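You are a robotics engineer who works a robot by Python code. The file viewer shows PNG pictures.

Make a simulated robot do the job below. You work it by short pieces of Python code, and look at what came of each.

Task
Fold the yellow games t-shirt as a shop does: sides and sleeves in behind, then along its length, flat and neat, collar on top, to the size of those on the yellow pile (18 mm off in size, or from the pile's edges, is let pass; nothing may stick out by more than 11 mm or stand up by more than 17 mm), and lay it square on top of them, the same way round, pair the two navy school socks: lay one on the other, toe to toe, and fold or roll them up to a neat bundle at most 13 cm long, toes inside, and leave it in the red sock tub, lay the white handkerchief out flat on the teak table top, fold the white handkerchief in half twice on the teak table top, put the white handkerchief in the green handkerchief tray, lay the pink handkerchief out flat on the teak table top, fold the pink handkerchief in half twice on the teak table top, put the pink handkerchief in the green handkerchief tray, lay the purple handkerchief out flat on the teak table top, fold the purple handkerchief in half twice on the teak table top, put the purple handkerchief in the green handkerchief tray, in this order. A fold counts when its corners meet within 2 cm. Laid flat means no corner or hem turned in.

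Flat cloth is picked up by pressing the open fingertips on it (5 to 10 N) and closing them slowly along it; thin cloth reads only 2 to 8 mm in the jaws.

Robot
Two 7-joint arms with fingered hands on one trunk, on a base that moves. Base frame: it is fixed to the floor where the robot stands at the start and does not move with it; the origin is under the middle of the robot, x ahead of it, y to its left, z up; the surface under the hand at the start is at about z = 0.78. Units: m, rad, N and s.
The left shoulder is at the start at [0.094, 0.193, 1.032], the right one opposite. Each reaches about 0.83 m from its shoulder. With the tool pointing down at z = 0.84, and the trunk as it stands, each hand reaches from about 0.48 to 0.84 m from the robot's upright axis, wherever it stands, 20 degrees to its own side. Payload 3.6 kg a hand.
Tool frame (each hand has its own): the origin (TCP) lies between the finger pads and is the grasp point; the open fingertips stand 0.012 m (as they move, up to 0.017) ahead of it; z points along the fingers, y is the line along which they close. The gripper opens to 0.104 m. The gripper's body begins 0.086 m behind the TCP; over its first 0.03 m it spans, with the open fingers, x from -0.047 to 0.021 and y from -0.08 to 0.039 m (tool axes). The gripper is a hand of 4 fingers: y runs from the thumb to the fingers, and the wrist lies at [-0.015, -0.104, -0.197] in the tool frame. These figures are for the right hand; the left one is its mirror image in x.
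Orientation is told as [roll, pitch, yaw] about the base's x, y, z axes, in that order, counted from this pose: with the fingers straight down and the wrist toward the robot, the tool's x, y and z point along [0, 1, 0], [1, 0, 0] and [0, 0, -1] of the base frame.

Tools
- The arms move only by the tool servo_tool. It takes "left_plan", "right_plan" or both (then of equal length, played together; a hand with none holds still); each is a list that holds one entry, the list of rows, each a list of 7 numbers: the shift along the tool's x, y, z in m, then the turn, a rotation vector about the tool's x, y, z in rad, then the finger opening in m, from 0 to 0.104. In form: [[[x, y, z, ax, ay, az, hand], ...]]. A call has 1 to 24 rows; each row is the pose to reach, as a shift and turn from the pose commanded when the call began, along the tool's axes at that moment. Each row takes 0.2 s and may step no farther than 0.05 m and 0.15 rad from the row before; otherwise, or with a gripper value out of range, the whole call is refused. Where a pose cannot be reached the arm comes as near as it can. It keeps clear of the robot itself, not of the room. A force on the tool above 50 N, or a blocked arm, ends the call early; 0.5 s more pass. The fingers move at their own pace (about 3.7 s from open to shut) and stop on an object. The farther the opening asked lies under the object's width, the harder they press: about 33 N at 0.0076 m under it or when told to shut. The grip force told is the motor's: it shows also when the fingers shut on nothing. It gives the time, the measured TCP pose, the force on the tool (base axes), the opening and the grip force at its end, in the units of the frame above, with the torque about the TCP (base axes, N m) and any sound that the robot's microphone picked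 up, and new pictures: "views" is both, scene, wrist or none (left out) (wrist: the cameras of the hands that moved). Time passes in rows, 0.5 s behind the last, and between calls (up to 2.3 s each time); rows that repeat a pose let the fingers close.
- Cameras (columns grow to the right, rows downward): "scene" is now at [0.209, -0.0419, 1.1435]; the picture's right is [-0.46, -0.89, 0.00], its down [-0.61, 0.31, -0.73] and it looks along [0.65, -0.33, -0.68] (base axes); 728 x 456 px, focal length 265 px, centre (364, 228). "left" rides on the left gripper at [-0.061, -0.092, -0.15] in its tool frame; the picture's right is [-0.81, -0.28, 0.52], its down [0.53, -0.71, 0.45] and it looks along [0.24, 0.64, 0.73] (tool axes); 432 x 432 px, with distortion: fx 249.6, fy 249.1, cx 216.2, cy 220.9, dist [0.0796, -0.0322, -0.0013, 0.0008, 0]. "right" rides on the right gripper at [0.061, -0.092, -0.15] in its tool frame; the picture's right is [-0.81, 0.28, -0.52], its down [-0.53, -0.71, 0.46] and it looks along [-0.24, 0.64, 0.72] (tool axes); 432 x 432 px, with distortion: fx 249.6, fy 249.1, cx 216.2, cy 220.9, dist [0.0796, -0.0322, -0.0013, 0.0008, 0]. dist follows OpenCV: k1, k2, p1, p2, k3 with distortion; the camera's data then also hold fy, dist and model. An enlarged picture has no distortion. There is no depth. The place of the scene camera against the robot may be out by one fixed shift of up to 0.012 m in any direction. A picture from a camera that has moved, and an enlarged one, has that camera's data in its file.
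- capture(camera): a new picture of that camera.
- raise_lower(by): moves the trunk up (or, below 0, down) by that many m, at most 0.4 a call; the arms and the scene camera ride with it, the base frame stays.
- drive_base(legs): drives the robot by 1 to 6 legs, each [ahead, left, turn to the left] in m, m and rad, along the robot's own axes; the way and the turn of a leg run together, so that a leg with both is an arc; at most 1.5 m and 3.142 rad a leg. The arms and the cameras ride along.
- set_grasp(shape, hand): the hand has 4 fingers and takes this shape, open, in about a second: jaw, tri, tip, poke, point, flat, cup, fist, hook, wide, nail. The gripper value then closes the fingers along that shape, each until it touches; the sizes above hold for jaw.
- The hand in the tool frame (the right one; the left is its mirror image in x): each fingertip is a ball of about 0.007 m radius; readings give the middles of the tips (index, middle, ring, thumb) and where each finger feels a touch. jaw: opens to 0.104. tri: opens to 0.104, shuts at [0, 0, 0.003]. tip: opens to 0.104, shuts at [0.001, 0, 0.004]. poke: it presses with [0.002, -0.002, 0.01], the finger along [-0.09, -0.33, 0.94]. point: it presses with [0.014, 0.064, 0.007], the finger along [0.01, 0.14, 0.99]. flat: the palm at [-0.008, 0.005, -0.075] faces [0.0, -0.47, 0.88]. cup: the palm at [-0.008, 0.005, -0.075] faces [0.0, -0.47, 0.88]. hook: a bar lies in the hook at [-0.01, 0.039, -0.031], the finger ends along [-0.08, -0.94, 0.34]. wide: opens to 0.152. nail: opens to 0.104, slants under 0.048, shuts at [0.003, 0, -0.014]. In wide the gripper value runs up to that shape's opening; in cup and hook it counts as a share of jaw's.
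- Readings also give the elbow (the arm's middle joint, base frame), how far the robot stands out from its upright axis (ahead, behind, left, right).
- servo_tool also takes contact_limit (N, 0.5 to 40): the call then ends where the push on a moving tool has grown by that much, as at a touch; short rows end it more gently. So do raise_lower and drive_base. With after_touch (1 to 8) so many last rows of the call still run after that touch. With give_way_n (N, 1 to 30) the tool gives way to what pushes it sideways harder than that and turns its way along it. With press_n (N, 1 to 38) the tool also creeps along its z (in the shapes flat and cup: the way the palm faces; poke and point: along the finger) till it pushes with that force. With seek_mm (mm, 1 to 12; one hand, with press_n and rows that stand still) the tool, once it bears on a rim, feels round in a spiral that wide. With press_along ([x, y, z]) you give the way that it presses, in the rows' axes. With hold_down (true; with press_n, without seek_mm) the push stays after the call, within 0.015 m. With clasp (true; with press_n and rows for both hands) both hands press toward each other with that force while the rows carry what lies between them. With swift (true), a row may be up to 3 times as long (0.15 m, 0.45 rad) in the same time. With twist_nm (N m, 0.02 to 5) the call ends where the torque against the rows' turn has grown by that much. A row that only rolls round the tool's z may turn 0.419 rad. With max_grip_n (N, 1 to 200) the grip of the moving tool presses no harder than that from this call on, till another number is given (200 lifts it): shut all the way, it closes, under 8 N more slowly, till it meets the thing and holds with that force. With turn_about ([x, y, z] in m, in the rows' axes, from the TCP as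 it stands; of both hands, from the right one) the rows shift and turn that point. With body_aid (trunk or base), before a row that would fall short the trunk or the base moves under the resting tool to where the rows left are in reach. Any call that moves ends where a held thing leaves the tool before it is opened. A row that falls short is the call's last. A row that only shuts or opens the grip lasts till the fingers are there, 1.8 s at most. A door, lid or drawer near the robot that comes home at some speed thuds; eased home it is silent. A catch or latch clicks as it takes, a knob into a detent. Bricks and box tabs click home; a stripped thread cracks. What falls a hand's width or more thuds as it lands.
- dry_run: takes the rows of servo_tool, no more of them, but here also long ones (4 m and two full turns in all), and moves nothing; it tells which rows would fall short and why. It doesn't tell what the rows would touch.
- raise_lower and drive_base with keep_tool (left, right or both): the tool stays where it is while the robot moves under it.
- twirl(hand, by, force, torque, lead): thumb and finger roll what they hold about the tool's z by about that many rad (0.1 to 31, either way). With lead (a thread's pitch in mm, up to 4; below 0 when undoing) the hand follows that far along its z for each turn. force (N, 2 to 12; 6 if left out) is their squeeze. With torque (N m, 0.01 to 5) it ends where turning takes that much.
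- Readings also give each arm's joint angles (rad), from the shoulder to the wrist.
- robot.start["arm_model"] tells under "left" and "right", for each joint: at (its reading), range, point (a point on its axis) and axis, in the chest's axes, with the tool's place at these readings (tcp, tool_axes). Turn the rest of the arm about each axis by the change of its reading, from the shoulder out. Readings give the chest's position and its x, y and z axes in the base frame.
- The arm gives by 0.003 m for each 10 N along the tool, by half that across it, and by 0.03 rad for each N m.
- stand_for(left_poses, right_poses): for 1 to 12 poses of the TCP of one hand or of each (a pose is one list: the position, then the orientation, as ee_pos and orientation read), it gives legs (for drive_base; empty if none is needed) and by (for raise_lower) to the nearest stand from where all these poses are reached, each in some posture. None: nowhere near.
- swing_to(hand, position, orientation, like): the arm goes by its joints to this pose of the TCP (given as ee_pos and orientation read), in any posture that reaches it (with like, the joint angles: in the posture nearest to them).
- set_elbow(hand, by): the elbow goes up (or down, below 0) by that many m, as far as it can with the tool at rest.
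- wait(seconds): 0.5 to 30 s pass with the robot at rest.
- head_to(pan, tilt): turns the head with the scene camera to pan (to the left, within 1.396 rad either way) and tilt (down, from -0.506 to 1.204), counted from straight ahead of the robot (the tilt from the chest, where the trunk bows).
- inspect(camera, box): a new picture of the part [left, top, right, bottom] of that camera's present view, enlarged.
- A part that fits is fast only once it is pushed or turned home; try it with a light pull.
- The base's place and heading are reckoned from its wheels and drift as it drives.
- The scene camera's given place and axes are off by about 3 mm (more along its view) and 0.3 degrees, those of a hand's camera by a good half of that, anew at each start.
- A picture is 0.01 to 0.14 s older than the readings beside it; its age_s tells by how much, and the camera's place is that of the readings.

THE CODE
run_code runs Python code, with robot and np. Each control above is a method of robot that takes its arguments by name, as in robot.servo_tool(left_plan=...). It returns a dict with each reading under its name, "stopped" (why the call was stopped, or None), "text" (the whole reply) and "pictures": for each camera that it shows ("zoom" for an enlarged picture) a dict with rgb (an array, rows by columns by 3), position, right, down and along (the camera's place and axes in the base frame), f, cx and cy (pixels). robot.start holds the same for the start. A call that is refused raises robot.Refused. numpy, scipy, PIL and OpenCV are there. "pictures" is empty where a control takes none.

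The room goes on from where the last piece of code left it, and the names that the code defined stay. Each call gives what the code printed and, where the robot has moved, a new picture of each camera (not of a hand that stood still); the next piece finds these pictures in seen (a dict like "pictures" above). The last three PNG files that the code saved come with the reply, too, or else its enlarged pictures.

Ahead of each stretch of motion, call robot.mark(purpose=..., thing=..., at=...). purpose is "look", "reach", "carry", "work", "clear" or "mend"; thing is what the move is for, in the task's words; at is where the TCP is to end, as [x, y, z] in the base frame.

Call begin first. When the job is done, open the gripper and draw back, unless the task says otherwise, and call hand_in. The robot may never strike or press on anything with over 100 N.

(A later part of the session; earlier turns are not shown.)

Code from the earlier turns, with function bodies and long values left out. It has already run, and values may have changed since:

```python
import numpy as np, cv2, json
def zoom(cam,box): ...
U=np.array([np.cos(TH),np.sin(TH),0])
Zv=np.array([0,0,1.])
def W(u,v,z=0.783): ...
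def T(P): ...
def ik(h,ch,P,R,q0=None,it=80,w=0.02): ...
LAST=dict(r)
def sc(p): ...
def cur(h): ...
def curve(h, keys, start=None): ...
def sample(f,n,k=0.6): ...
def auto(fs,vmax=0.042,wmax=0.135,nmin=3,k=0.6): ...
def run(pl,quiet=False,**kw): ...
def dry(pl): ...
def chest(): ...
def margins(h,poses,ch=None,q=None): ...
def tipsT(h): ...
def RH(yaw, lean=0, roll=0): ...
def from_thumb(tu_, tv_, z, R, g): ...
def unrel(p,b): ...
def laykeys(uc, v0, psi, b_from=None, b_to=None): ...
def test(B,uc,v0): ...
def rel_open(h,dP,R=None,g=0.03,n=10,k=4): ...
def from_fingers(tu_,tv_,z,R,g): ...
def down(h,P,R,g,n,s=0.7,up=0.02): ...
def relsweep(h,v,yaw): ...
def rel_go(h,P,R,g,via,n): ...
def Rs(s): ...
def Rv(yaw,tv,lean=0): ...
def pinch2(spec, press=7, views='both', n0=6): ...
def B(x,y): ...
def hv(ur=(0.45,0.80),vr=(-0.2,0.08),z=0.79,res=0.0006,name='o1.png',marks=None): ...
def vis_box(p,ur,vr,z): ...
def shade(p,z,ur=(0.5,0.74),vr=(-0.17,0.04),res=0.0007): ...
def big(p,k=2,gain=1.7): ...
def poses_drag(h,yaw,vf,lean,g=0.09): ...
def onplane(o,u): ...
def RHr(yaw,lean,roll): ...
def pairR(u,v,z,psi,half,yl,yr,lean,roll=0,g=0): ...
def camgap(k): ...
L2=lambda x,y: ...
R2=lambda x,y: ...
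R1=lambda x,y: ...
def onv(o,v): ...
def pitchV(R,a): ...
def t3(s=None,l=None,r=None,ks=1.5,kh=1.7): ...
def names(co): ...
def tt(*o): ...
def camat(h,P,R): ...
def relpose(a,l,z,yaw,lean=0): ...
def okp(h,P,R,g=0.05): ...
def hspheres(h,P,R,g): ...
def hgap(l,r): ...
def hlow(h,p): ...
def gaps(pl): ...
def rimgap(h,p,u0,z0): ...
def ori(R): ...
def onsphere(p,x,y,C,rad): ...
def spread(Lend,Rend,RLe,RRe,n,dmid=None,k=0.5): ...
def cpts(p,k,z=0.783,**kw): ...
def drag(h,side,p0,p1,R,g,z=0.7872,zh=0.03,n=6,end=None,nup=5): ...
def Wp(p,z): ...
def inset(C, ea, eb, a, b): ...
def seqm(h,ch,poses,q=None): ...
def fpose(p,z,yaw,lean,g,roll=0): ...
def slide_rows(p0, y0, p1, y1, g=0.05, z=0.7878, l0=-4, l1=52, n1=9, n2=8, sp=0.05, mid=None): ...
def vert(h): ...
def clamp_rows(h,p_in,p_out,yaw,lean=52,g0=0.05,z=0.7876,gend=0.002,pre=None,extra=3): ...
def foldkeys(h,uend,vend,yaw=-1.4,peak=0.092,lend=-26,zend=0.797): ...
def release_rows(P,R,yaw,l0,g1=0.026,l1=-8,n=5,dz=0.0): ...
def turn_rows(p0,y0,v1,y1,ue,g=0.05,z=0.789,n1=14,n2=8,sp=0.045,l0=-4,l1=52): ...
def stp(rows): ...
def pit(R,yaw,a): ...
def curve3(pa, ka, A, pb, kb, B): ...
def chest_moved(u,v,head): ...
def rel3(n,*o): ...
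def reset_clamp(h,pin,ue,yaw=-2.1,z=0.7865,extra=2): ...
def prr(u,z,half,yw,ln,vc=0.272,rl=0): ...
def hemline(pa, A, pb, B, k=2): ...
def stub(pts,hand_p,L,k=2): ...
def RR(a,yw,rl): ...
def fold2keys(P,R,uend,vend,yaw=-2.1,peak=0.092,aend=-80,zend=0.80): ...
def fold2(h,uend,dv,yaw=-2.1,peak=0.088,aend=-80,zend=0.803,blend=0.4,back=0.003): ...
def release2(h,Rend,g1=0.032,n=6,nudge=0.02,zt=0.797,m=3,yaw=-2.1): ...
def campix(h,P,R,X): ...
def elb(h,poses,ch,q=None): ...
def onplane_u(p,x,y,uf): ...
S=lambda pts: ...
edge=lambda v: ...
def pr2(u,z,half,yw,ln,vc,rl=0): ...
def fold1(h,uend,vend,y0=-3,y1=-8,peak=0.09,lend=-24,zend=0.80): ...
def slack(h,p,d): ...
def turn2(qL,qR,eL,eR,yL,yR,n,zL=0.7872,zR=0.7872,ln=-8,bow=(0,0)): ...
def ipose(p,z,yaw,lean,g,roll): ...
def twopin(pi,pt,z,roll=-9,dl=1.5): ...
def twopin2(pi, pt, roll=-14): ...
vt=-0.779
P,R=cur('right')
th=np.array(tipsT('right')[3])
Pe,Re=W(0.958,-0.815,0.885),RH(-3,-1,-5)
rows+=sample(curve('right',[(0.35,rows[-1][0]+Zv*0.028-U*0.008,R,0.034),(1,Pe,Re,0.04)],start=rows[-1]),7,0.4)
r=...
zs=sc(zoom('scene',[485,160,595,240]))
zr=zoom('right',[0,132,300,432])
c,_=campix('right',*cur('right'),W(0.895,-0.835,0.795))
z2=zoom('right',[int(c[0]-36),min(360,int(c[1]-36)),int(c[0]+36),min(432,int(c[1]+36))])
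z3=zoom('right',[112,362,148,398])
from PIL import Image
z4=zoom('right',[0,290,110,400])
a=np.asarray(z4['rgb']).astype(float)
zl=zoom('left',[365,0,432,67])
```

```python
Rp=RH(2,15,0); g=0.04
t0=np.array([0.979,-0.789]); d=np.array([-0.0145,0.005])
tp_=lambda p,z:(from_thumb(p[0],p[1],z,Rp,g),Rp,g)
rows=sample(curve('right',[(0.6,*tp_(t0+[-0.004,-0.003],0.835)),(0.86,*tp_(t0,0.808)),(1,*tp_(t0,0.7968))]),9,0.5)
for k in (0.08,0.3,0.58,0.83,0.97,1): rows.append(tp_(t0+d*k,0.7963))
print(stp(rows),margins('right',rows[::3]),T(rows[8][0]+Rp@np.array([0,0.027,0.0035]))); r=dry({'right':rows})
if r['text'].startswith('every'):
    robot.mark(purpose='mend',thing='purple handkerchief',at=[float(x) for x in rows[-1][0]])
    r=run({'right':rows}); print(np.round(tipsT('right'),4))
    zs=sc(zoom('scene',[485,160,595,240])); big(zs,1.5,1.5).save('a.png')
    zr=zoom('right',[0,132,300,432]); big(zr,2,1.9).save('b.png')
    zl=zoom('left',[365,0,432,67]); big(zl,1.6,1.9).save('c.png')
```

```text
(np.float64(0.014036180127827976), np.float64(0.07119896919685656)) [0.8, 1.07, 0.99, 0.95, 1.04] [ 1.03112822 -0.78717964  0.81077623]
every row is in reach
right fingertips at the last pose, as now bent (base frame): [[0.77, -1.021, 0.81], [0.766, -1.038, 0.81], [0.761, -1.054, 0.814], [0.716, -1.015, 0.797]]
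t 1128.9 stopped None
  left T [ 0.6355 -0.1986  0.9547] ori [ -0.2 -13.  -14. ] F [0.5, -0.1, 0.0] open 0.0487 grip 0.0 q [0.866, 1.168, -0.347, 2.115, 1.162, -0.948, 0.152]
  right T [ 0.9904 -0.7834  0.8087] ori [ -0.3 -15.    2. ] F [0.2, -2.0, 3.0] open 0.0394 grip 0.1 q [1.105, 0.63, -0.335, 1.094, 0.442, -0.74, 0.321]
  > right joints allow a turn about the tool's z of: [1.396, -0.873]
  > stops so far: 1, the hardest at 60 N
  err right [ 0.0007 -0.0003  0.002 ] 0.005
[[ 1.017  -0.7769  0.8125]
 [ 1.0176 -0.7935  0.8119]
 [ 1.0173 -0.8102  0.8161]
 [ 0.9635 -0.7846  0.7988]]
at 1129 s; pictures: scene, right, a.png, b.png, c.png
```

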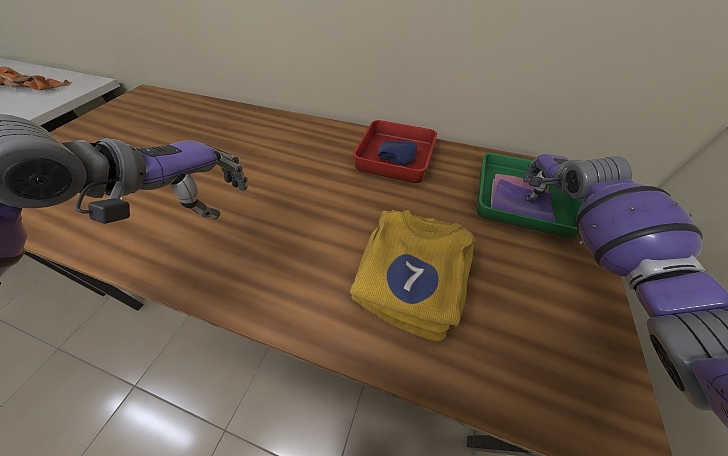

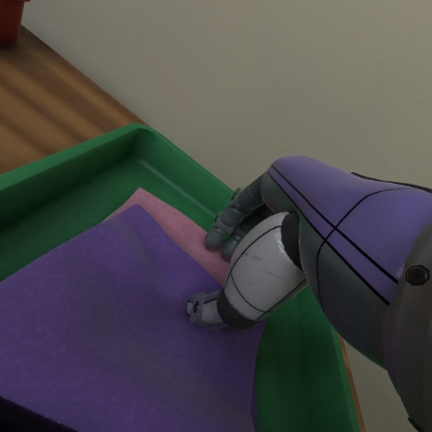

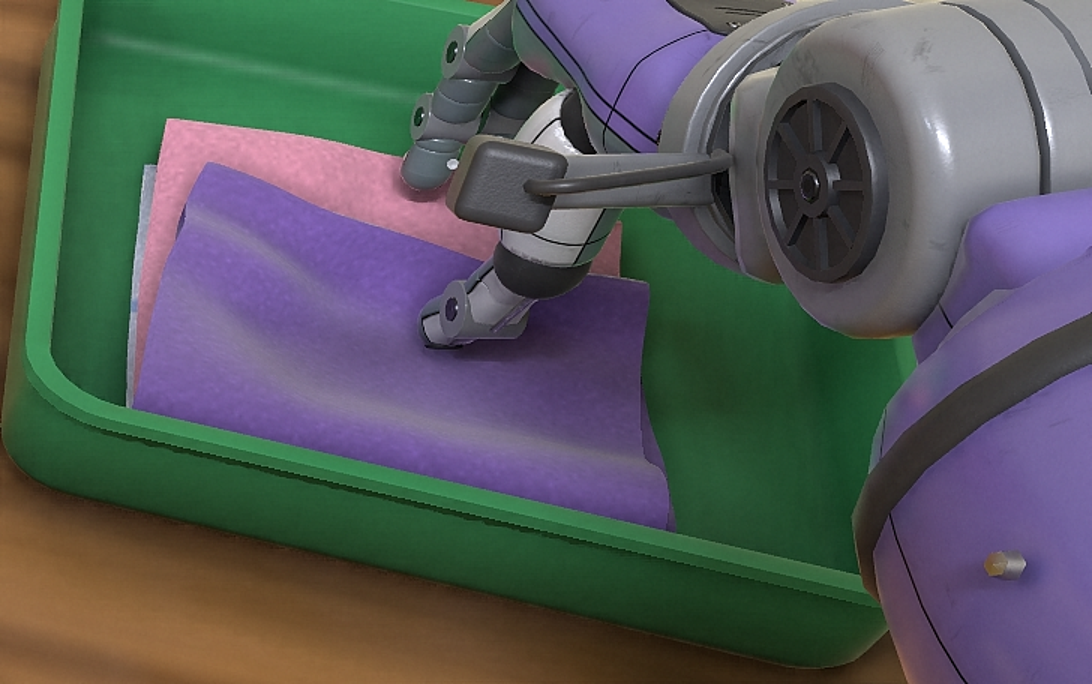

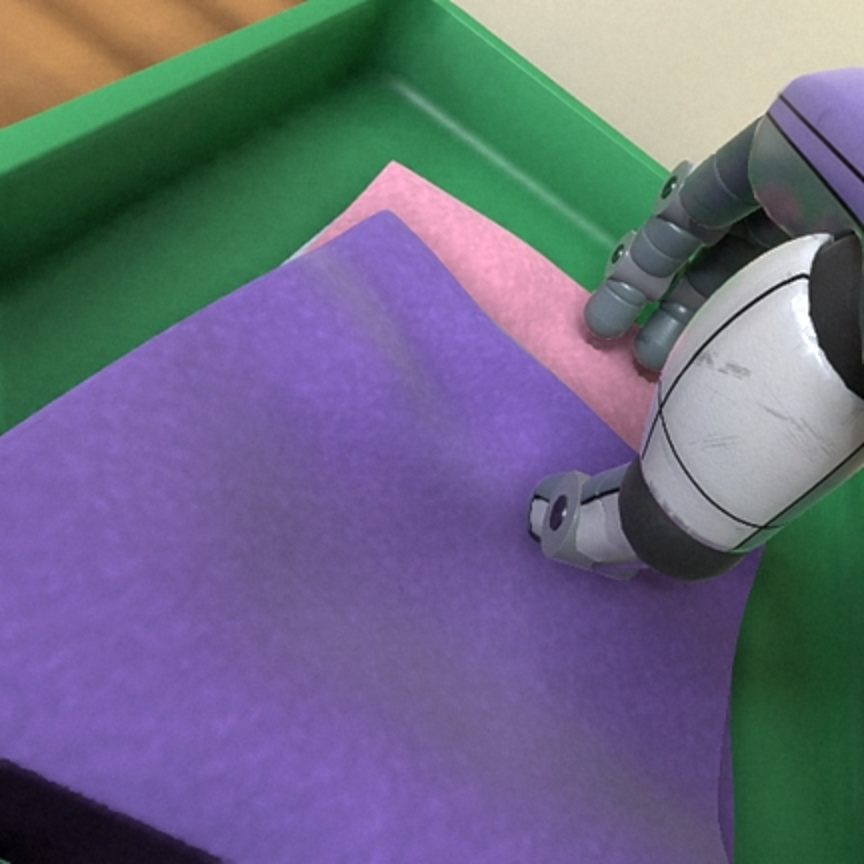

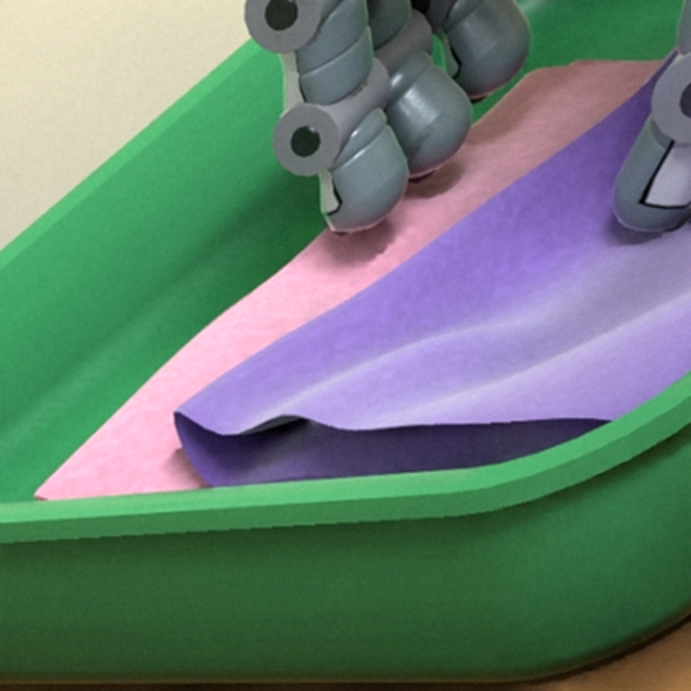

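```python
P,R=cur('right')
Pe,Re=W(0.982,-0.812,0.905),RH(-3,-3,-3)
for p in ((0.872,-0.83,0.787),(0.88,-0.69,0.79)): print(campix('right',Pe,Re,W(*p)))
rows=sample(curve('right',[(0.33,P+Zv*0.028,R,0.04),(1,Pe,Re,0.04)]),8,0.5); print(stp(rows))
robot.mark(purpose='clear',thing='purple handkerchief',at=[float(x) for x in Pe])
r=run({'right':rows})
zs=sc(zoom('scene',[485,160,595,240])); big(zs,1.5,1.5).save('a.png')
zr=zoom('right',[0,132,300,432]); big(zr,2,1.9).save('b.png')
c,_=campix('right',*cur('right'),W(0.885,-0.83,0.795))
z2=zoom('right',[int(c[0]-30),min(372,int(c[1]-30)),int(c[0]+30),min(432,int(c[1]+30))]); a=np.asarray(z2['rgb']).astype(float)
Image.fromarray(np.clip(255*(a/255*2.2)**0.55,0,255).astype('uint8')).resize((864,864),Image.BICUBIC).save('c.png'); print(a.shape)
```

```text
(array([118., 429.]), array([ 0.902, -0.739,  1.056]))
(array([-65., 363.]), array([ 0.902, -0.739,  1.056]))
(np.float64(0.01685000985030589), np.float64(0.07813117489641759))
t 1130.8 stopped None
  left T [ 0.6356 -0.1986  0.9547] ori [ -0.1 -13.  -14. ] F [0.3, -0.1, 0.2] open 0.0487 grip 0.1 q [0.866, 1.168, -0.347, 2.115, 1.162, -0.949, 0.152]
  right T [ 0.982  -0.8121  0.9036] ori [-2.7  3.1 -3. ] F [-1.0, -1.2, -0.1] open 0.0398 grip 0.1 q [1.449, 0.649, -0.382, 0.969, 0.534, -1.272, 0.218]
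  > right joints allow a turn about the tool's z of: [1.047, -0.698]
  > stops so far: 1, the hardest at 60 N
  err right [-0.     -0.0001 -0.0014] 0.006
(432, 432, 3)
at 1131 s; pictures: scene, right, a.png, b.png, c.png
```

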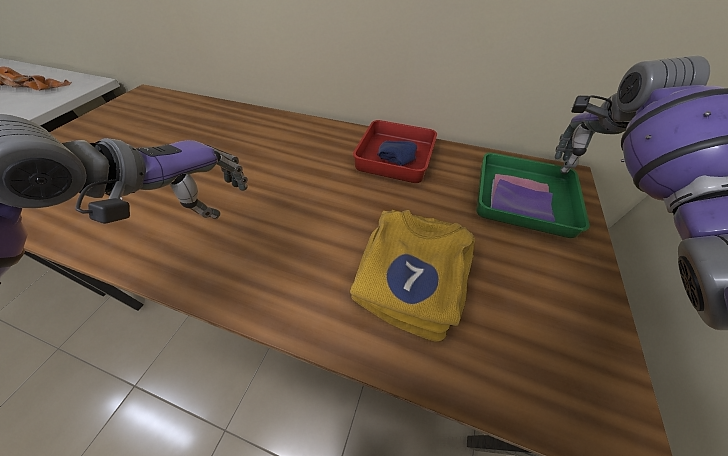

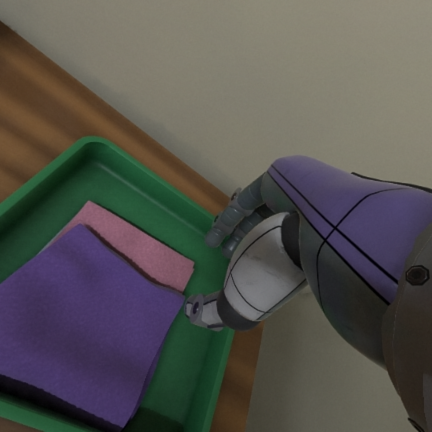

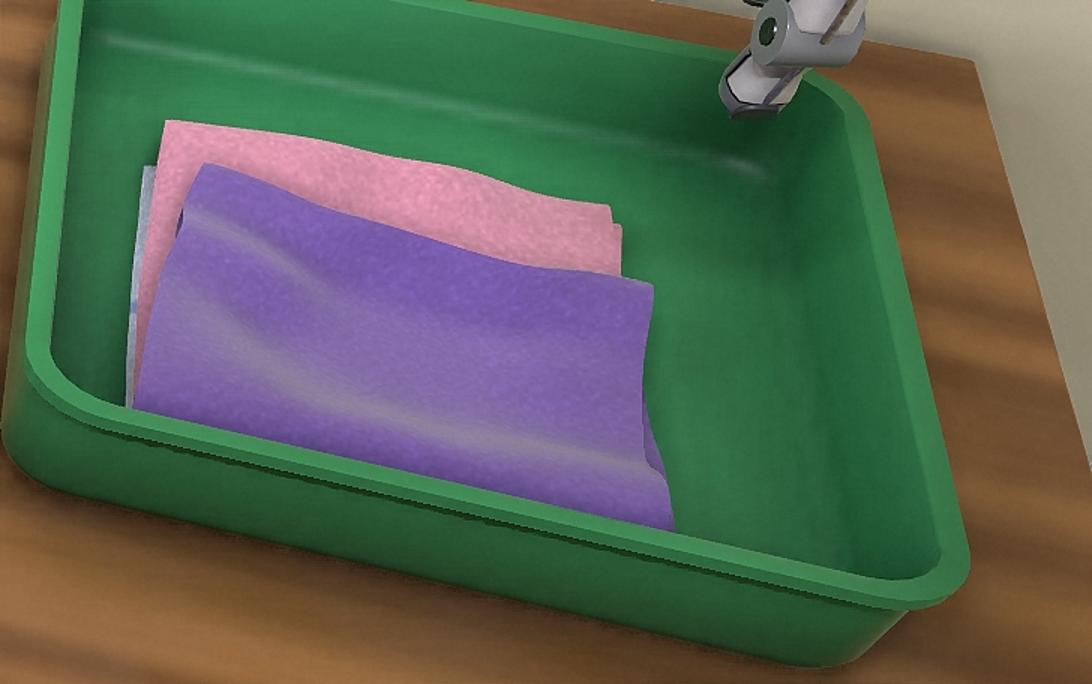

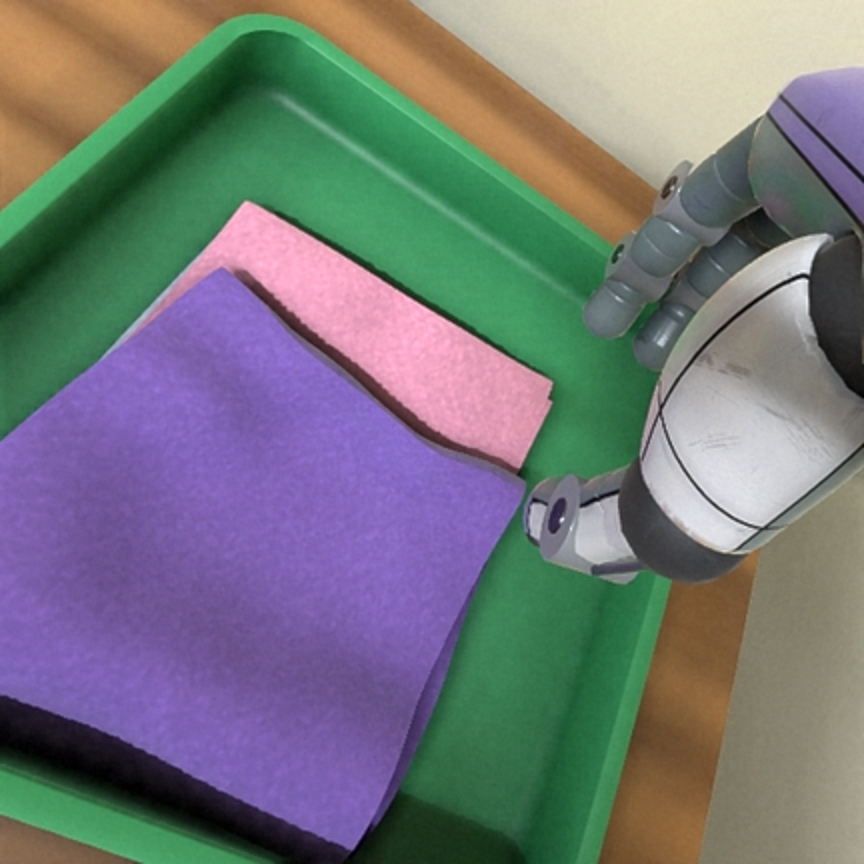

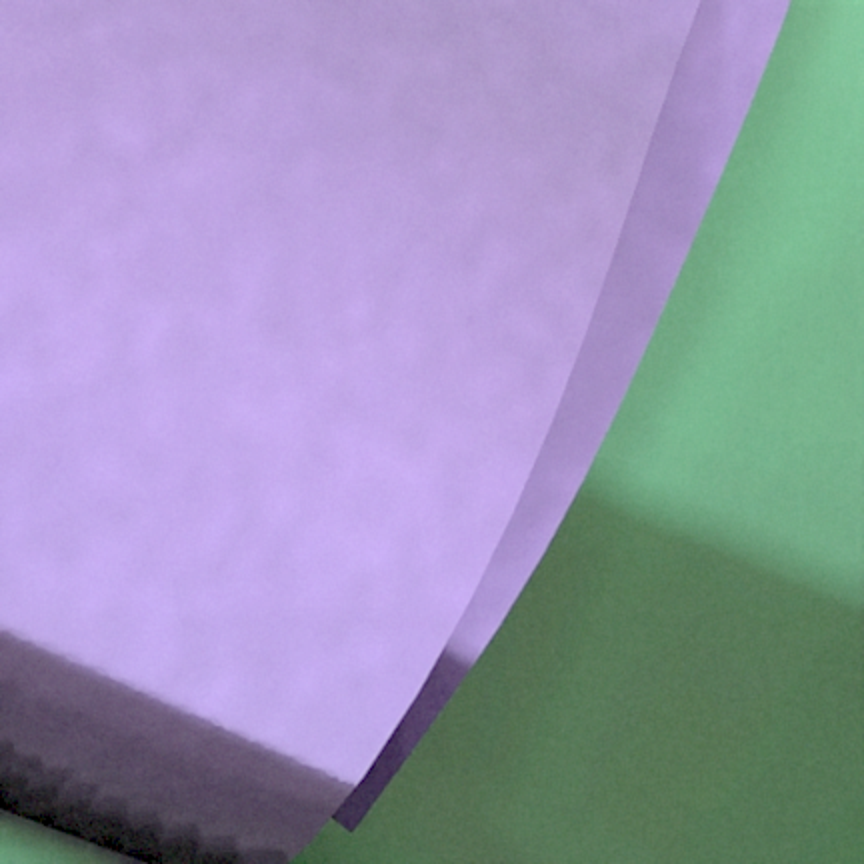

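```python
for z in (0.786,0.792,0.798,0.804): cpts(z2,2,z=z,under=(353,832),junction=(333,818),upperLast=(288,862),edgeAtWall=(140,862),edgeAtWall2=(0,808))
print('creaseR',tt((zs,653/1.5,285/1.5),(zr,525/2,484/2)),'creaseL',tt((zs,204/1.5,163/1.5),(zr,224/2,267/2)))
for Pe,Re in ((W(0.965,-0.77,0.95),RH(0,-12,0)),(W(0.96,-0.74,0.96),RH(10,-10,0)),(W(0.95,-0.72,0.96),RH(15,-10,0)),(W(0.95,-0.75,0.96),RH(20,-8,0))):
    print([np.round(campix('right',Pe,Re,W(*p))[0]) for p in ((0.872,-0.83,0.787),(0.88,-0.69,0.79))],campix('right',Pe,Re,W(0.88,-0.7,0.8))[1],margins('right',[(Pe,Re,0.04)]))
```

```text
{'under': [0.8764, -0.8331], 'junction': [0.8767, -0.8316], 'upperLast': [0.8743, -0.8301], 'edgeAtWall': [0.8726, -0.8219], 'edgeAtWall2': [0.8732, -0.8132]}
{'under': [0.8769, -0.831], 'junction': [0.8773, -0.8296], 'upperLast': [0.875, -0.8281], 'edgeAtWall': [0.8733, -0.82], 'edgeAtWall2': [0.8739, -0.8115]}
{'under': [0.8775, -0.8289], 'junction': [0.8779, -0.8276], 'upperLast': [0.8756, -0.826], 'edgeAtWall': [0.874, -0.8182], 'edgeAtWall2': [0.8745, -0.8099]}
{'under': [0.8781, -0.8269], 'junction': [0.8784, -0.8255], 'upperLast': [0.8762, -0.824], 'edgeAtWall': [0.8746, -0.8164], 'edgeAtWall2': [0.8752, -0.8083]}
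creaseR (array([ 0.9869, -0.8362,  0.8126]), np.float64(0.0018)) creaseL (array([ 1.0064, -0.7133,  0.8128]), np.float64(0.0005))
[array([161., 386.]), array([ 48., 327.])] [ 0.906 -0.709  1.116] [0.54]
[array([163., 403.]), array([ 70., 325.])] [ 0.886 -0.691  1.124] [0.54]
[array([172., 409.]), array([ 89., 322.])] [ 0.872 -0.678  1.124] [0.53]
[array([143., 401.]), array([ 66., 302.])] [ 0.863 -0.717  1.121] [0.57]
at 1131 s; pictures: none, as the robot has not moved
```

```python
Pe,Re=W(0.963,-0.765,0.95),RH(3,-11,0)
pl=auto({'right':curve('right',[(1,Pe,Re,0.05)])},vmax=0.025); print(len(pl['right'])); r=dry(pl)
if r['text'].startswith('every'):
    robot.mark(purpose='clear',thing='purple handkerchief',at=[float(x) for x in Pe])
    r=run(pl)
    def gam(z,name,k=2.2,gm=0.55,s=864):
        a=np.asarray(z['rgb']).astype(float); Image.fromarray(np.clip(255*(a/255*k)**gm,0,255).astype('uint8')).resize((s,int(s*a.shape[0]/a.shape[1])),Image.BICUBIC).save(name)
    c,_=campix('right',*cur('right'),W(0.880,-0.826,0.795)); z3=zoom('right',[int(c[0]-22),int(c[1]-22),int(c[0]+22),int(c[1]+22)]); gam(z3,'a.png')
    c,_=campix('right',*cur('right'),W(0.893,-0.70,0.795)); z4=zoom('right',[max(0,int(c[0]-32)),int(c[1]-32),int(c[0]+32),int(c[1]+32)]); gam(z4,'b.png')
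    zr=zoom('right',[10,190,240,420]); big(zr,2,1.9).save('c.png')
```

```text
4
every row is in reach
right fingertips at the last pose, as now bent (base frame): [[0.747, -0.995, 0.941], [0.744, -1.012, 0.941], [0.741, -1.029, 0.945], [0.693, -0.988, 0.953]]
t 1132.2 stopped None
  left T [ 0.6357 -0.1986  0.9547] ori [ -0.2 -13.  -14. ] F [0.5, 0.2, -0.1] open 0.0487 grip 0.0 q [0.867, 1.168, -0.347, 2.115, 1.162, -0.948, 0.152]
  right T [ 0.9624 -0.7647  0.9498] ori [ 0.  11.1  3.2] F [-1.1, -1.1, -0.2] open 0.0488 grip 0.0 q [1.588, 0.592, -0.4, 0.942, 0.604, -1.499, 0.145]
  > right joints allow a turn about the tool's z of: [1.047, -0.524]
  > stops so far: 1, the hardest at 60 N
  err right [-0.0006  0.0003 -0.0002] 0.004
at 1132 s; pictures: scene, right, a.png, b.png, c.png
```

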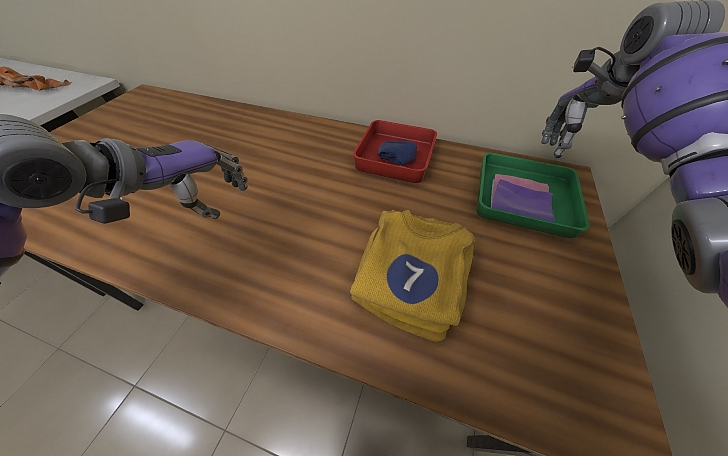

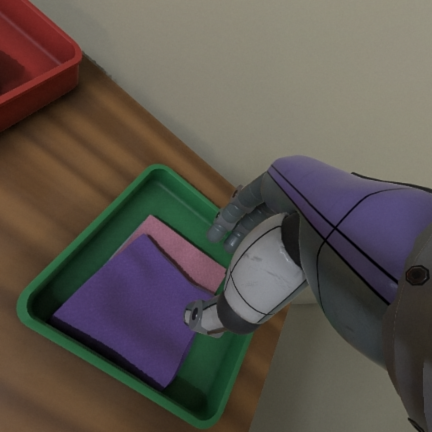

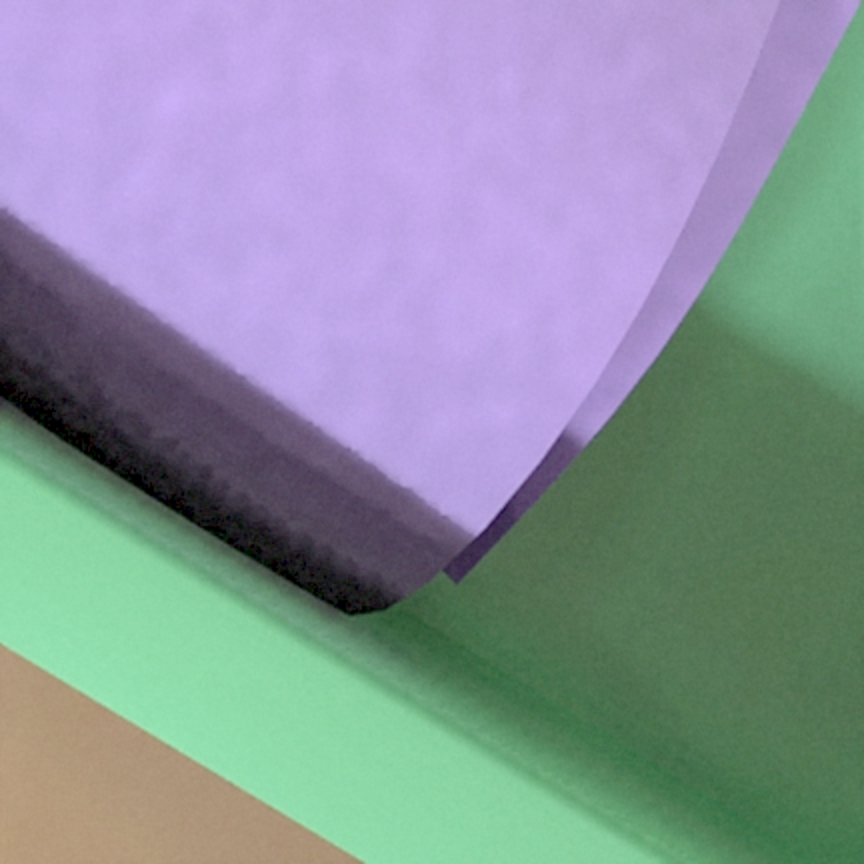

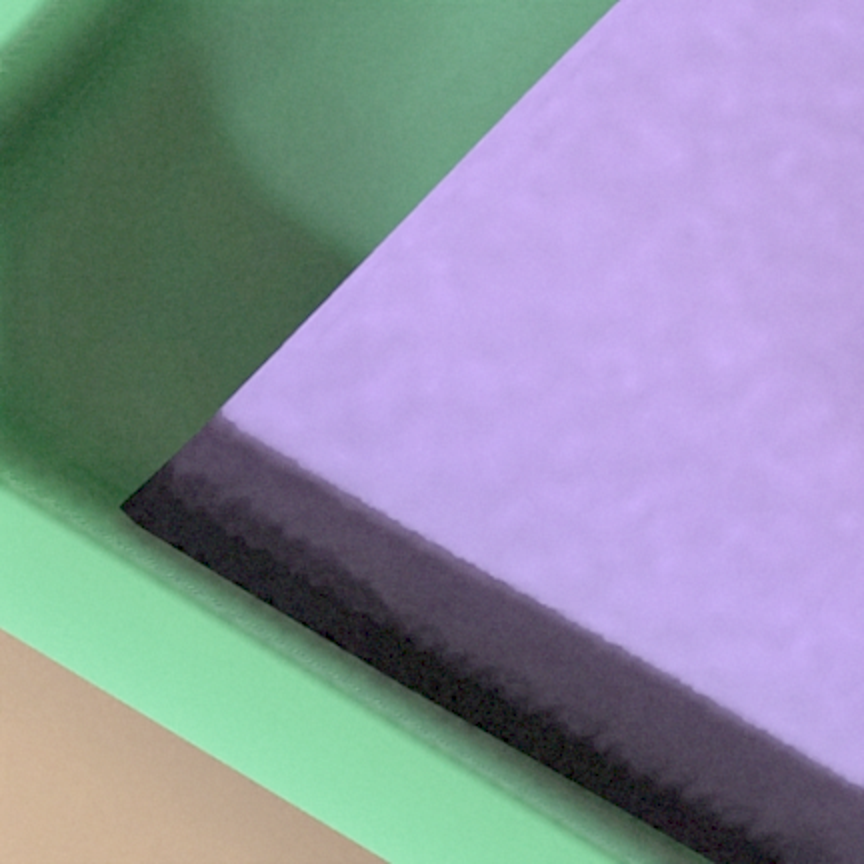

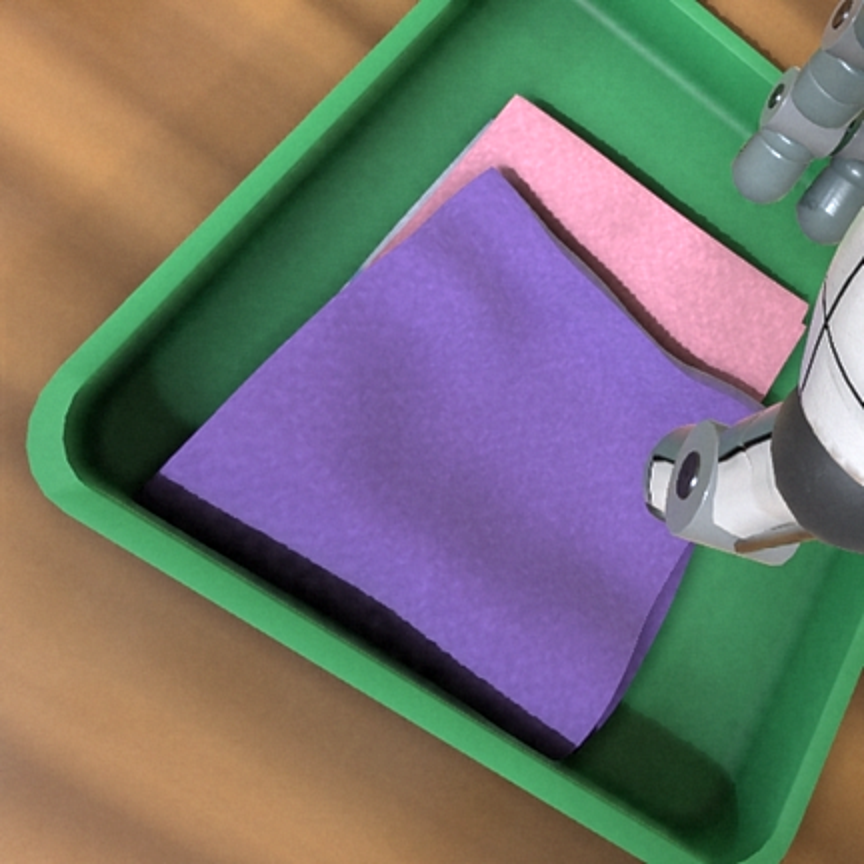

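```python
print('under',tt((z2,353/2,832/2),(z3,457/2,584/2)))
for z in (0.786,0.792,0.798): cpts(z3,2,z=z,upper=(353,616),under=(457,584)); cpts(z4,2,z=z,upperL=(120,508))
zl0=zoom('left',[370,0,432,62]); big(zl0,1.6,1.9).save('a.png')
for z in (0.797,0.802,0.807,0.812): cpts(zl0,1.6,z=z,finThen=(625,440),creaseThen=(48,450))
zl=zoom('left',[396,14,432,50]); gam(zl,'b.png',k=2.5,gm=0.6)
z1=sc(zoom('scene',[486,182,516,212])); gam(z1,'c.png',k=1.8,gm=0.8)
```

```text
under (array([ 0.8764, -0.8327,  0.7872]), np.float64(0.0001))
{'upper': [0.8727, -0.8283], 'under': [0.8763, -0.8332]}
{'upperL': [0.8815, -0.686]}
{'upper': [0.8731, -0.8261], 'under': [0.8767, -0.8309]}
{'upperL': [0.8818, -0.6864]}
{'upper': [0.8736, -0.8239], 'under': [0.8771, -0.8286]}
{'upperL': [0.8821, -0.6868]}
{'finThen': [0.911, -0.7097], 'creaseThen': [1.0419, -0.7309]}
{'finThen': [0.9038, -0.7012], 'creaseThen': [1.0324, -0.722]}
{'finThen': [0.8966, -0.6926], 'creaseThen': [1.0228, -0.7131]}
{'finThen': [0.8893, -0.6841], 'creaseThen': [1.0133, -0.7042]}
at 1132 s; pictures: a.png, b.png, c.png
```

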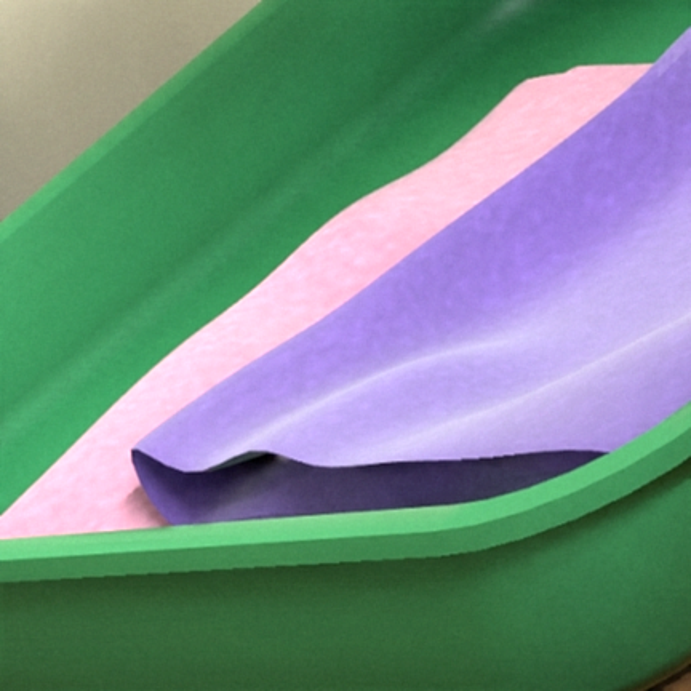

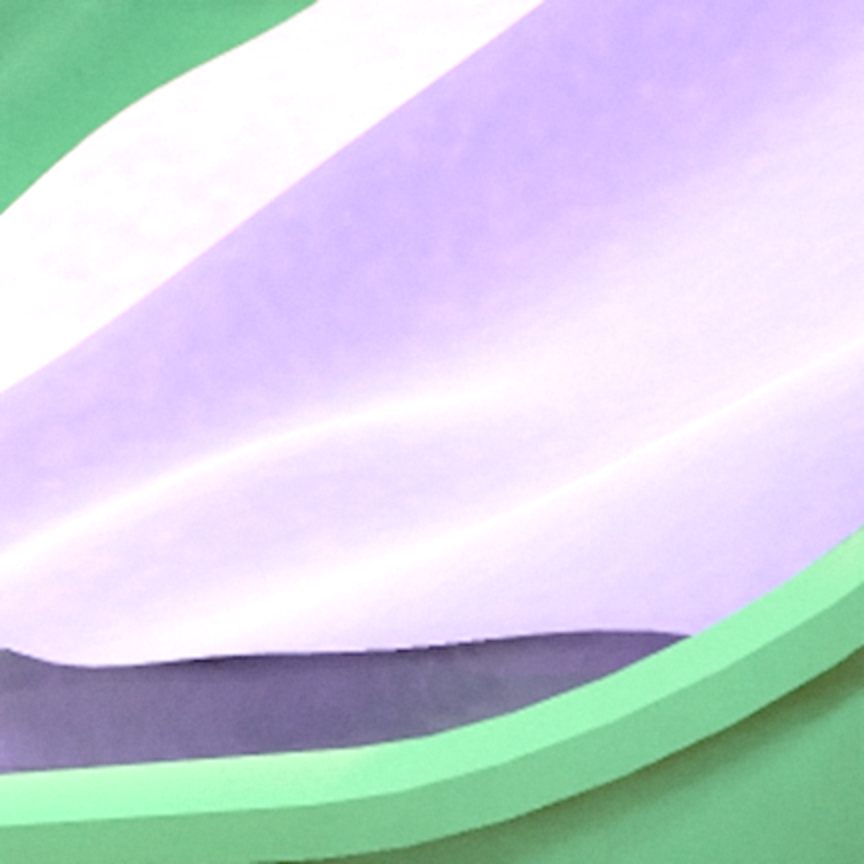

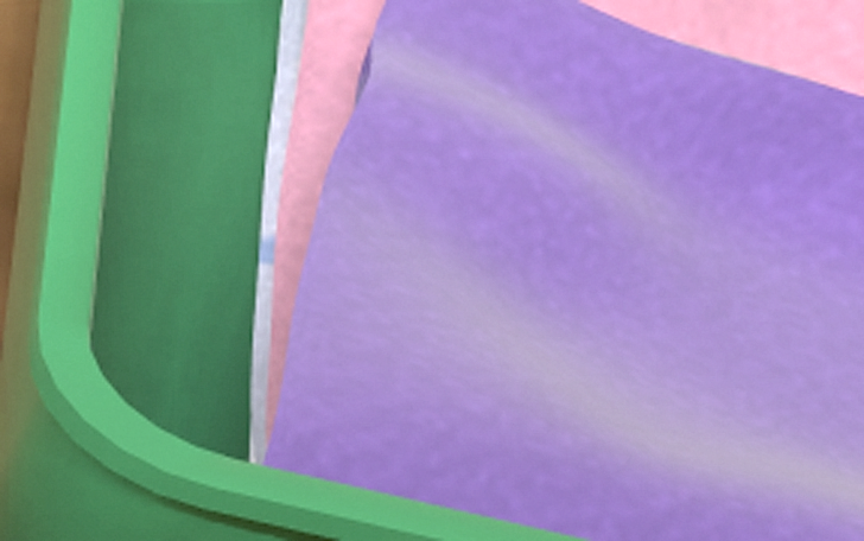

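```python
Pe,Re=relpose(0.49,-0.26,1.02,0,13); print(T(Pe))
pl=auto({'right':curve('right',[(1,Pe,Re,0.085)])},vmax=0.035); print(len(pl['right']))
q=np.array(LAST['right_joint angles'])
for P_,R_,g in pl['right']: q,e,m,Pj=ik('right',chest(),P_,R_,q0=q,it=40)
print(np.round([T(x) for x in Pj],3)[:,1].min(),m)
r=dry(pl)
if r['text'].startswith('every') and np.array([T(x) for x in Pj])[:,1].min()>-1.0:
    robot.mark(purpose='clear',thing='purple handkerchief',at=[float(x) for x in Pe])
    r=run(pl); print(T(LAST['right_elbow']))
    zs=sc(zoom('scene',[340,110,610,350])); big(zs,1.7,1.25).save('a.png')
    z1=sc(zoom('scene',[345,112,445,188])); big(z1,1.2,1.4).save('b.png')
    zr=zoom('right',[0,60,300,360]); big(zr,2,1.6).save('c.png')
```

```text
[ 0.75932248 -0.68470546  1.02      ]
9
-1.0 0.15546960411590405
every row is in reach
right fingertips at the last pose, as now bent (base frame): [[0.579, -0.857, 1.023], [0.579, -0.874, 1.024], [0.578, -0.891, 1.027], [0.516, -0.864, 1.01]]
t 1134.3 stopped None
  left T [ 0.6356 -0.1986  0.9547] ori [ -0.2 -13.  -14. ] F [0.4, 0.2, 0.0] open 0.0487 grip 0.1 q [0.867, 1.168, -0.347, 2.115, 1.162, -0.949, 0.152]
  right T [ 0.7594 -0.6844  1.02  ] ori [ -0.2 -12.9  15.9] F [-1.2, -1.1, 0.2] open 0.0862 grip 0.1 q [0.923, 0.866, -0.096, 2.358, 0.703, -1.653, 0.625]
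  > right joints allow a turn about the tool's z of: [0.524, -3.84]
  > stops so far: 1, the hardest at 60 N
  err right [0.0001 0.0003 0.    ] 0.007
[ 0.51403792 -0.93002474  1.001     ]
at 1134 s; pictures: scene, right, a.png, b.png, c.png
```

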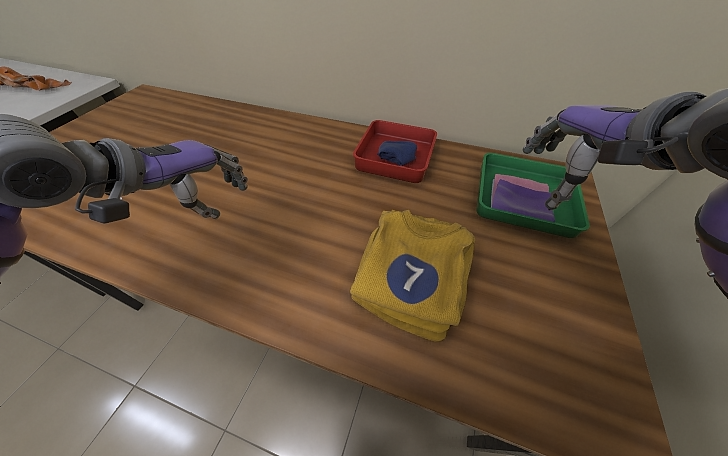

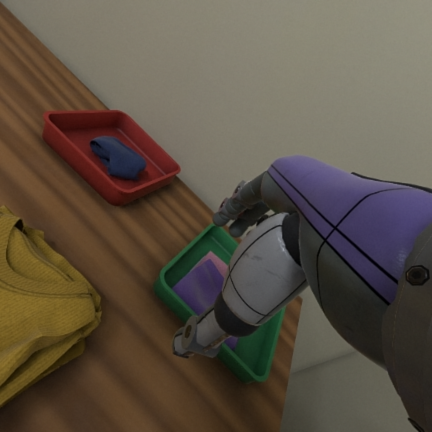

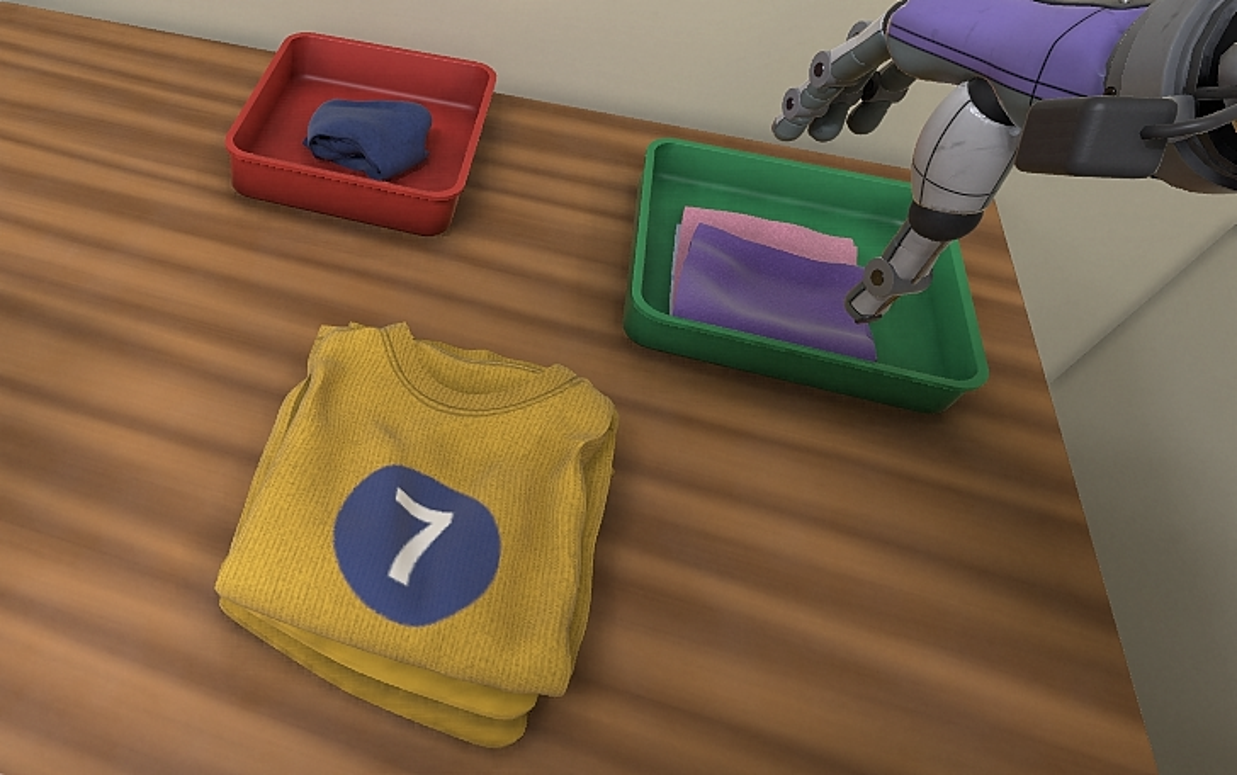

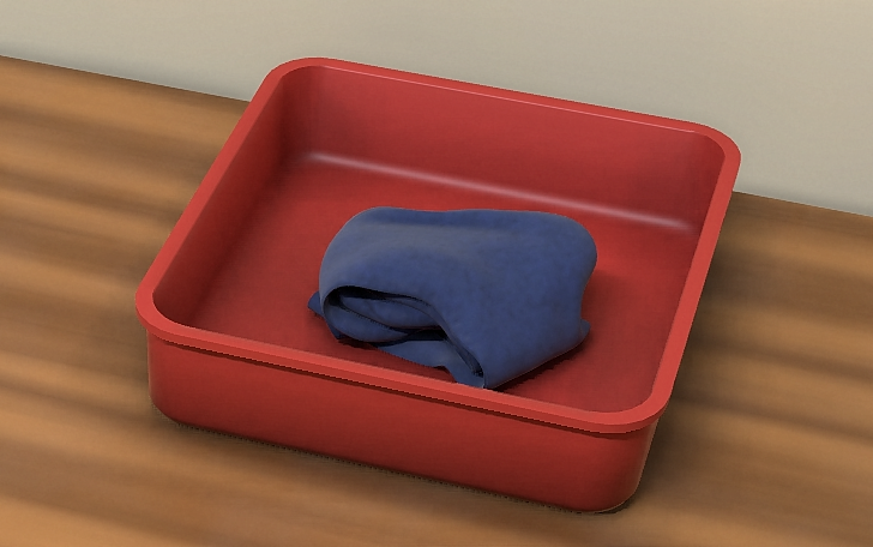

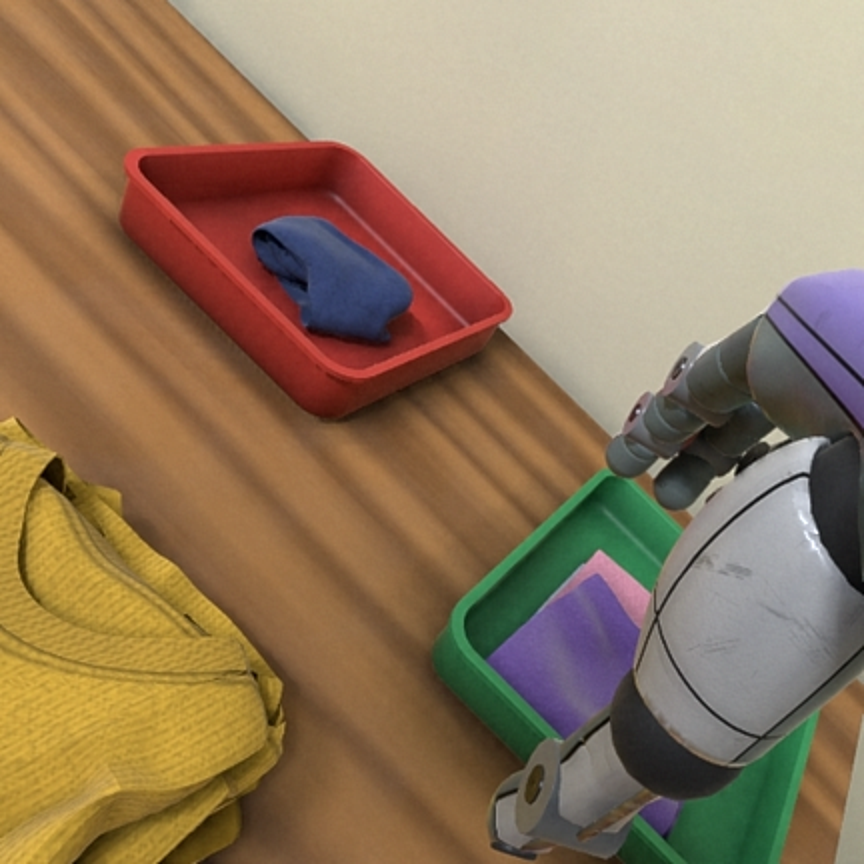

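Request:
hand_in()

```text
Handed in.
```

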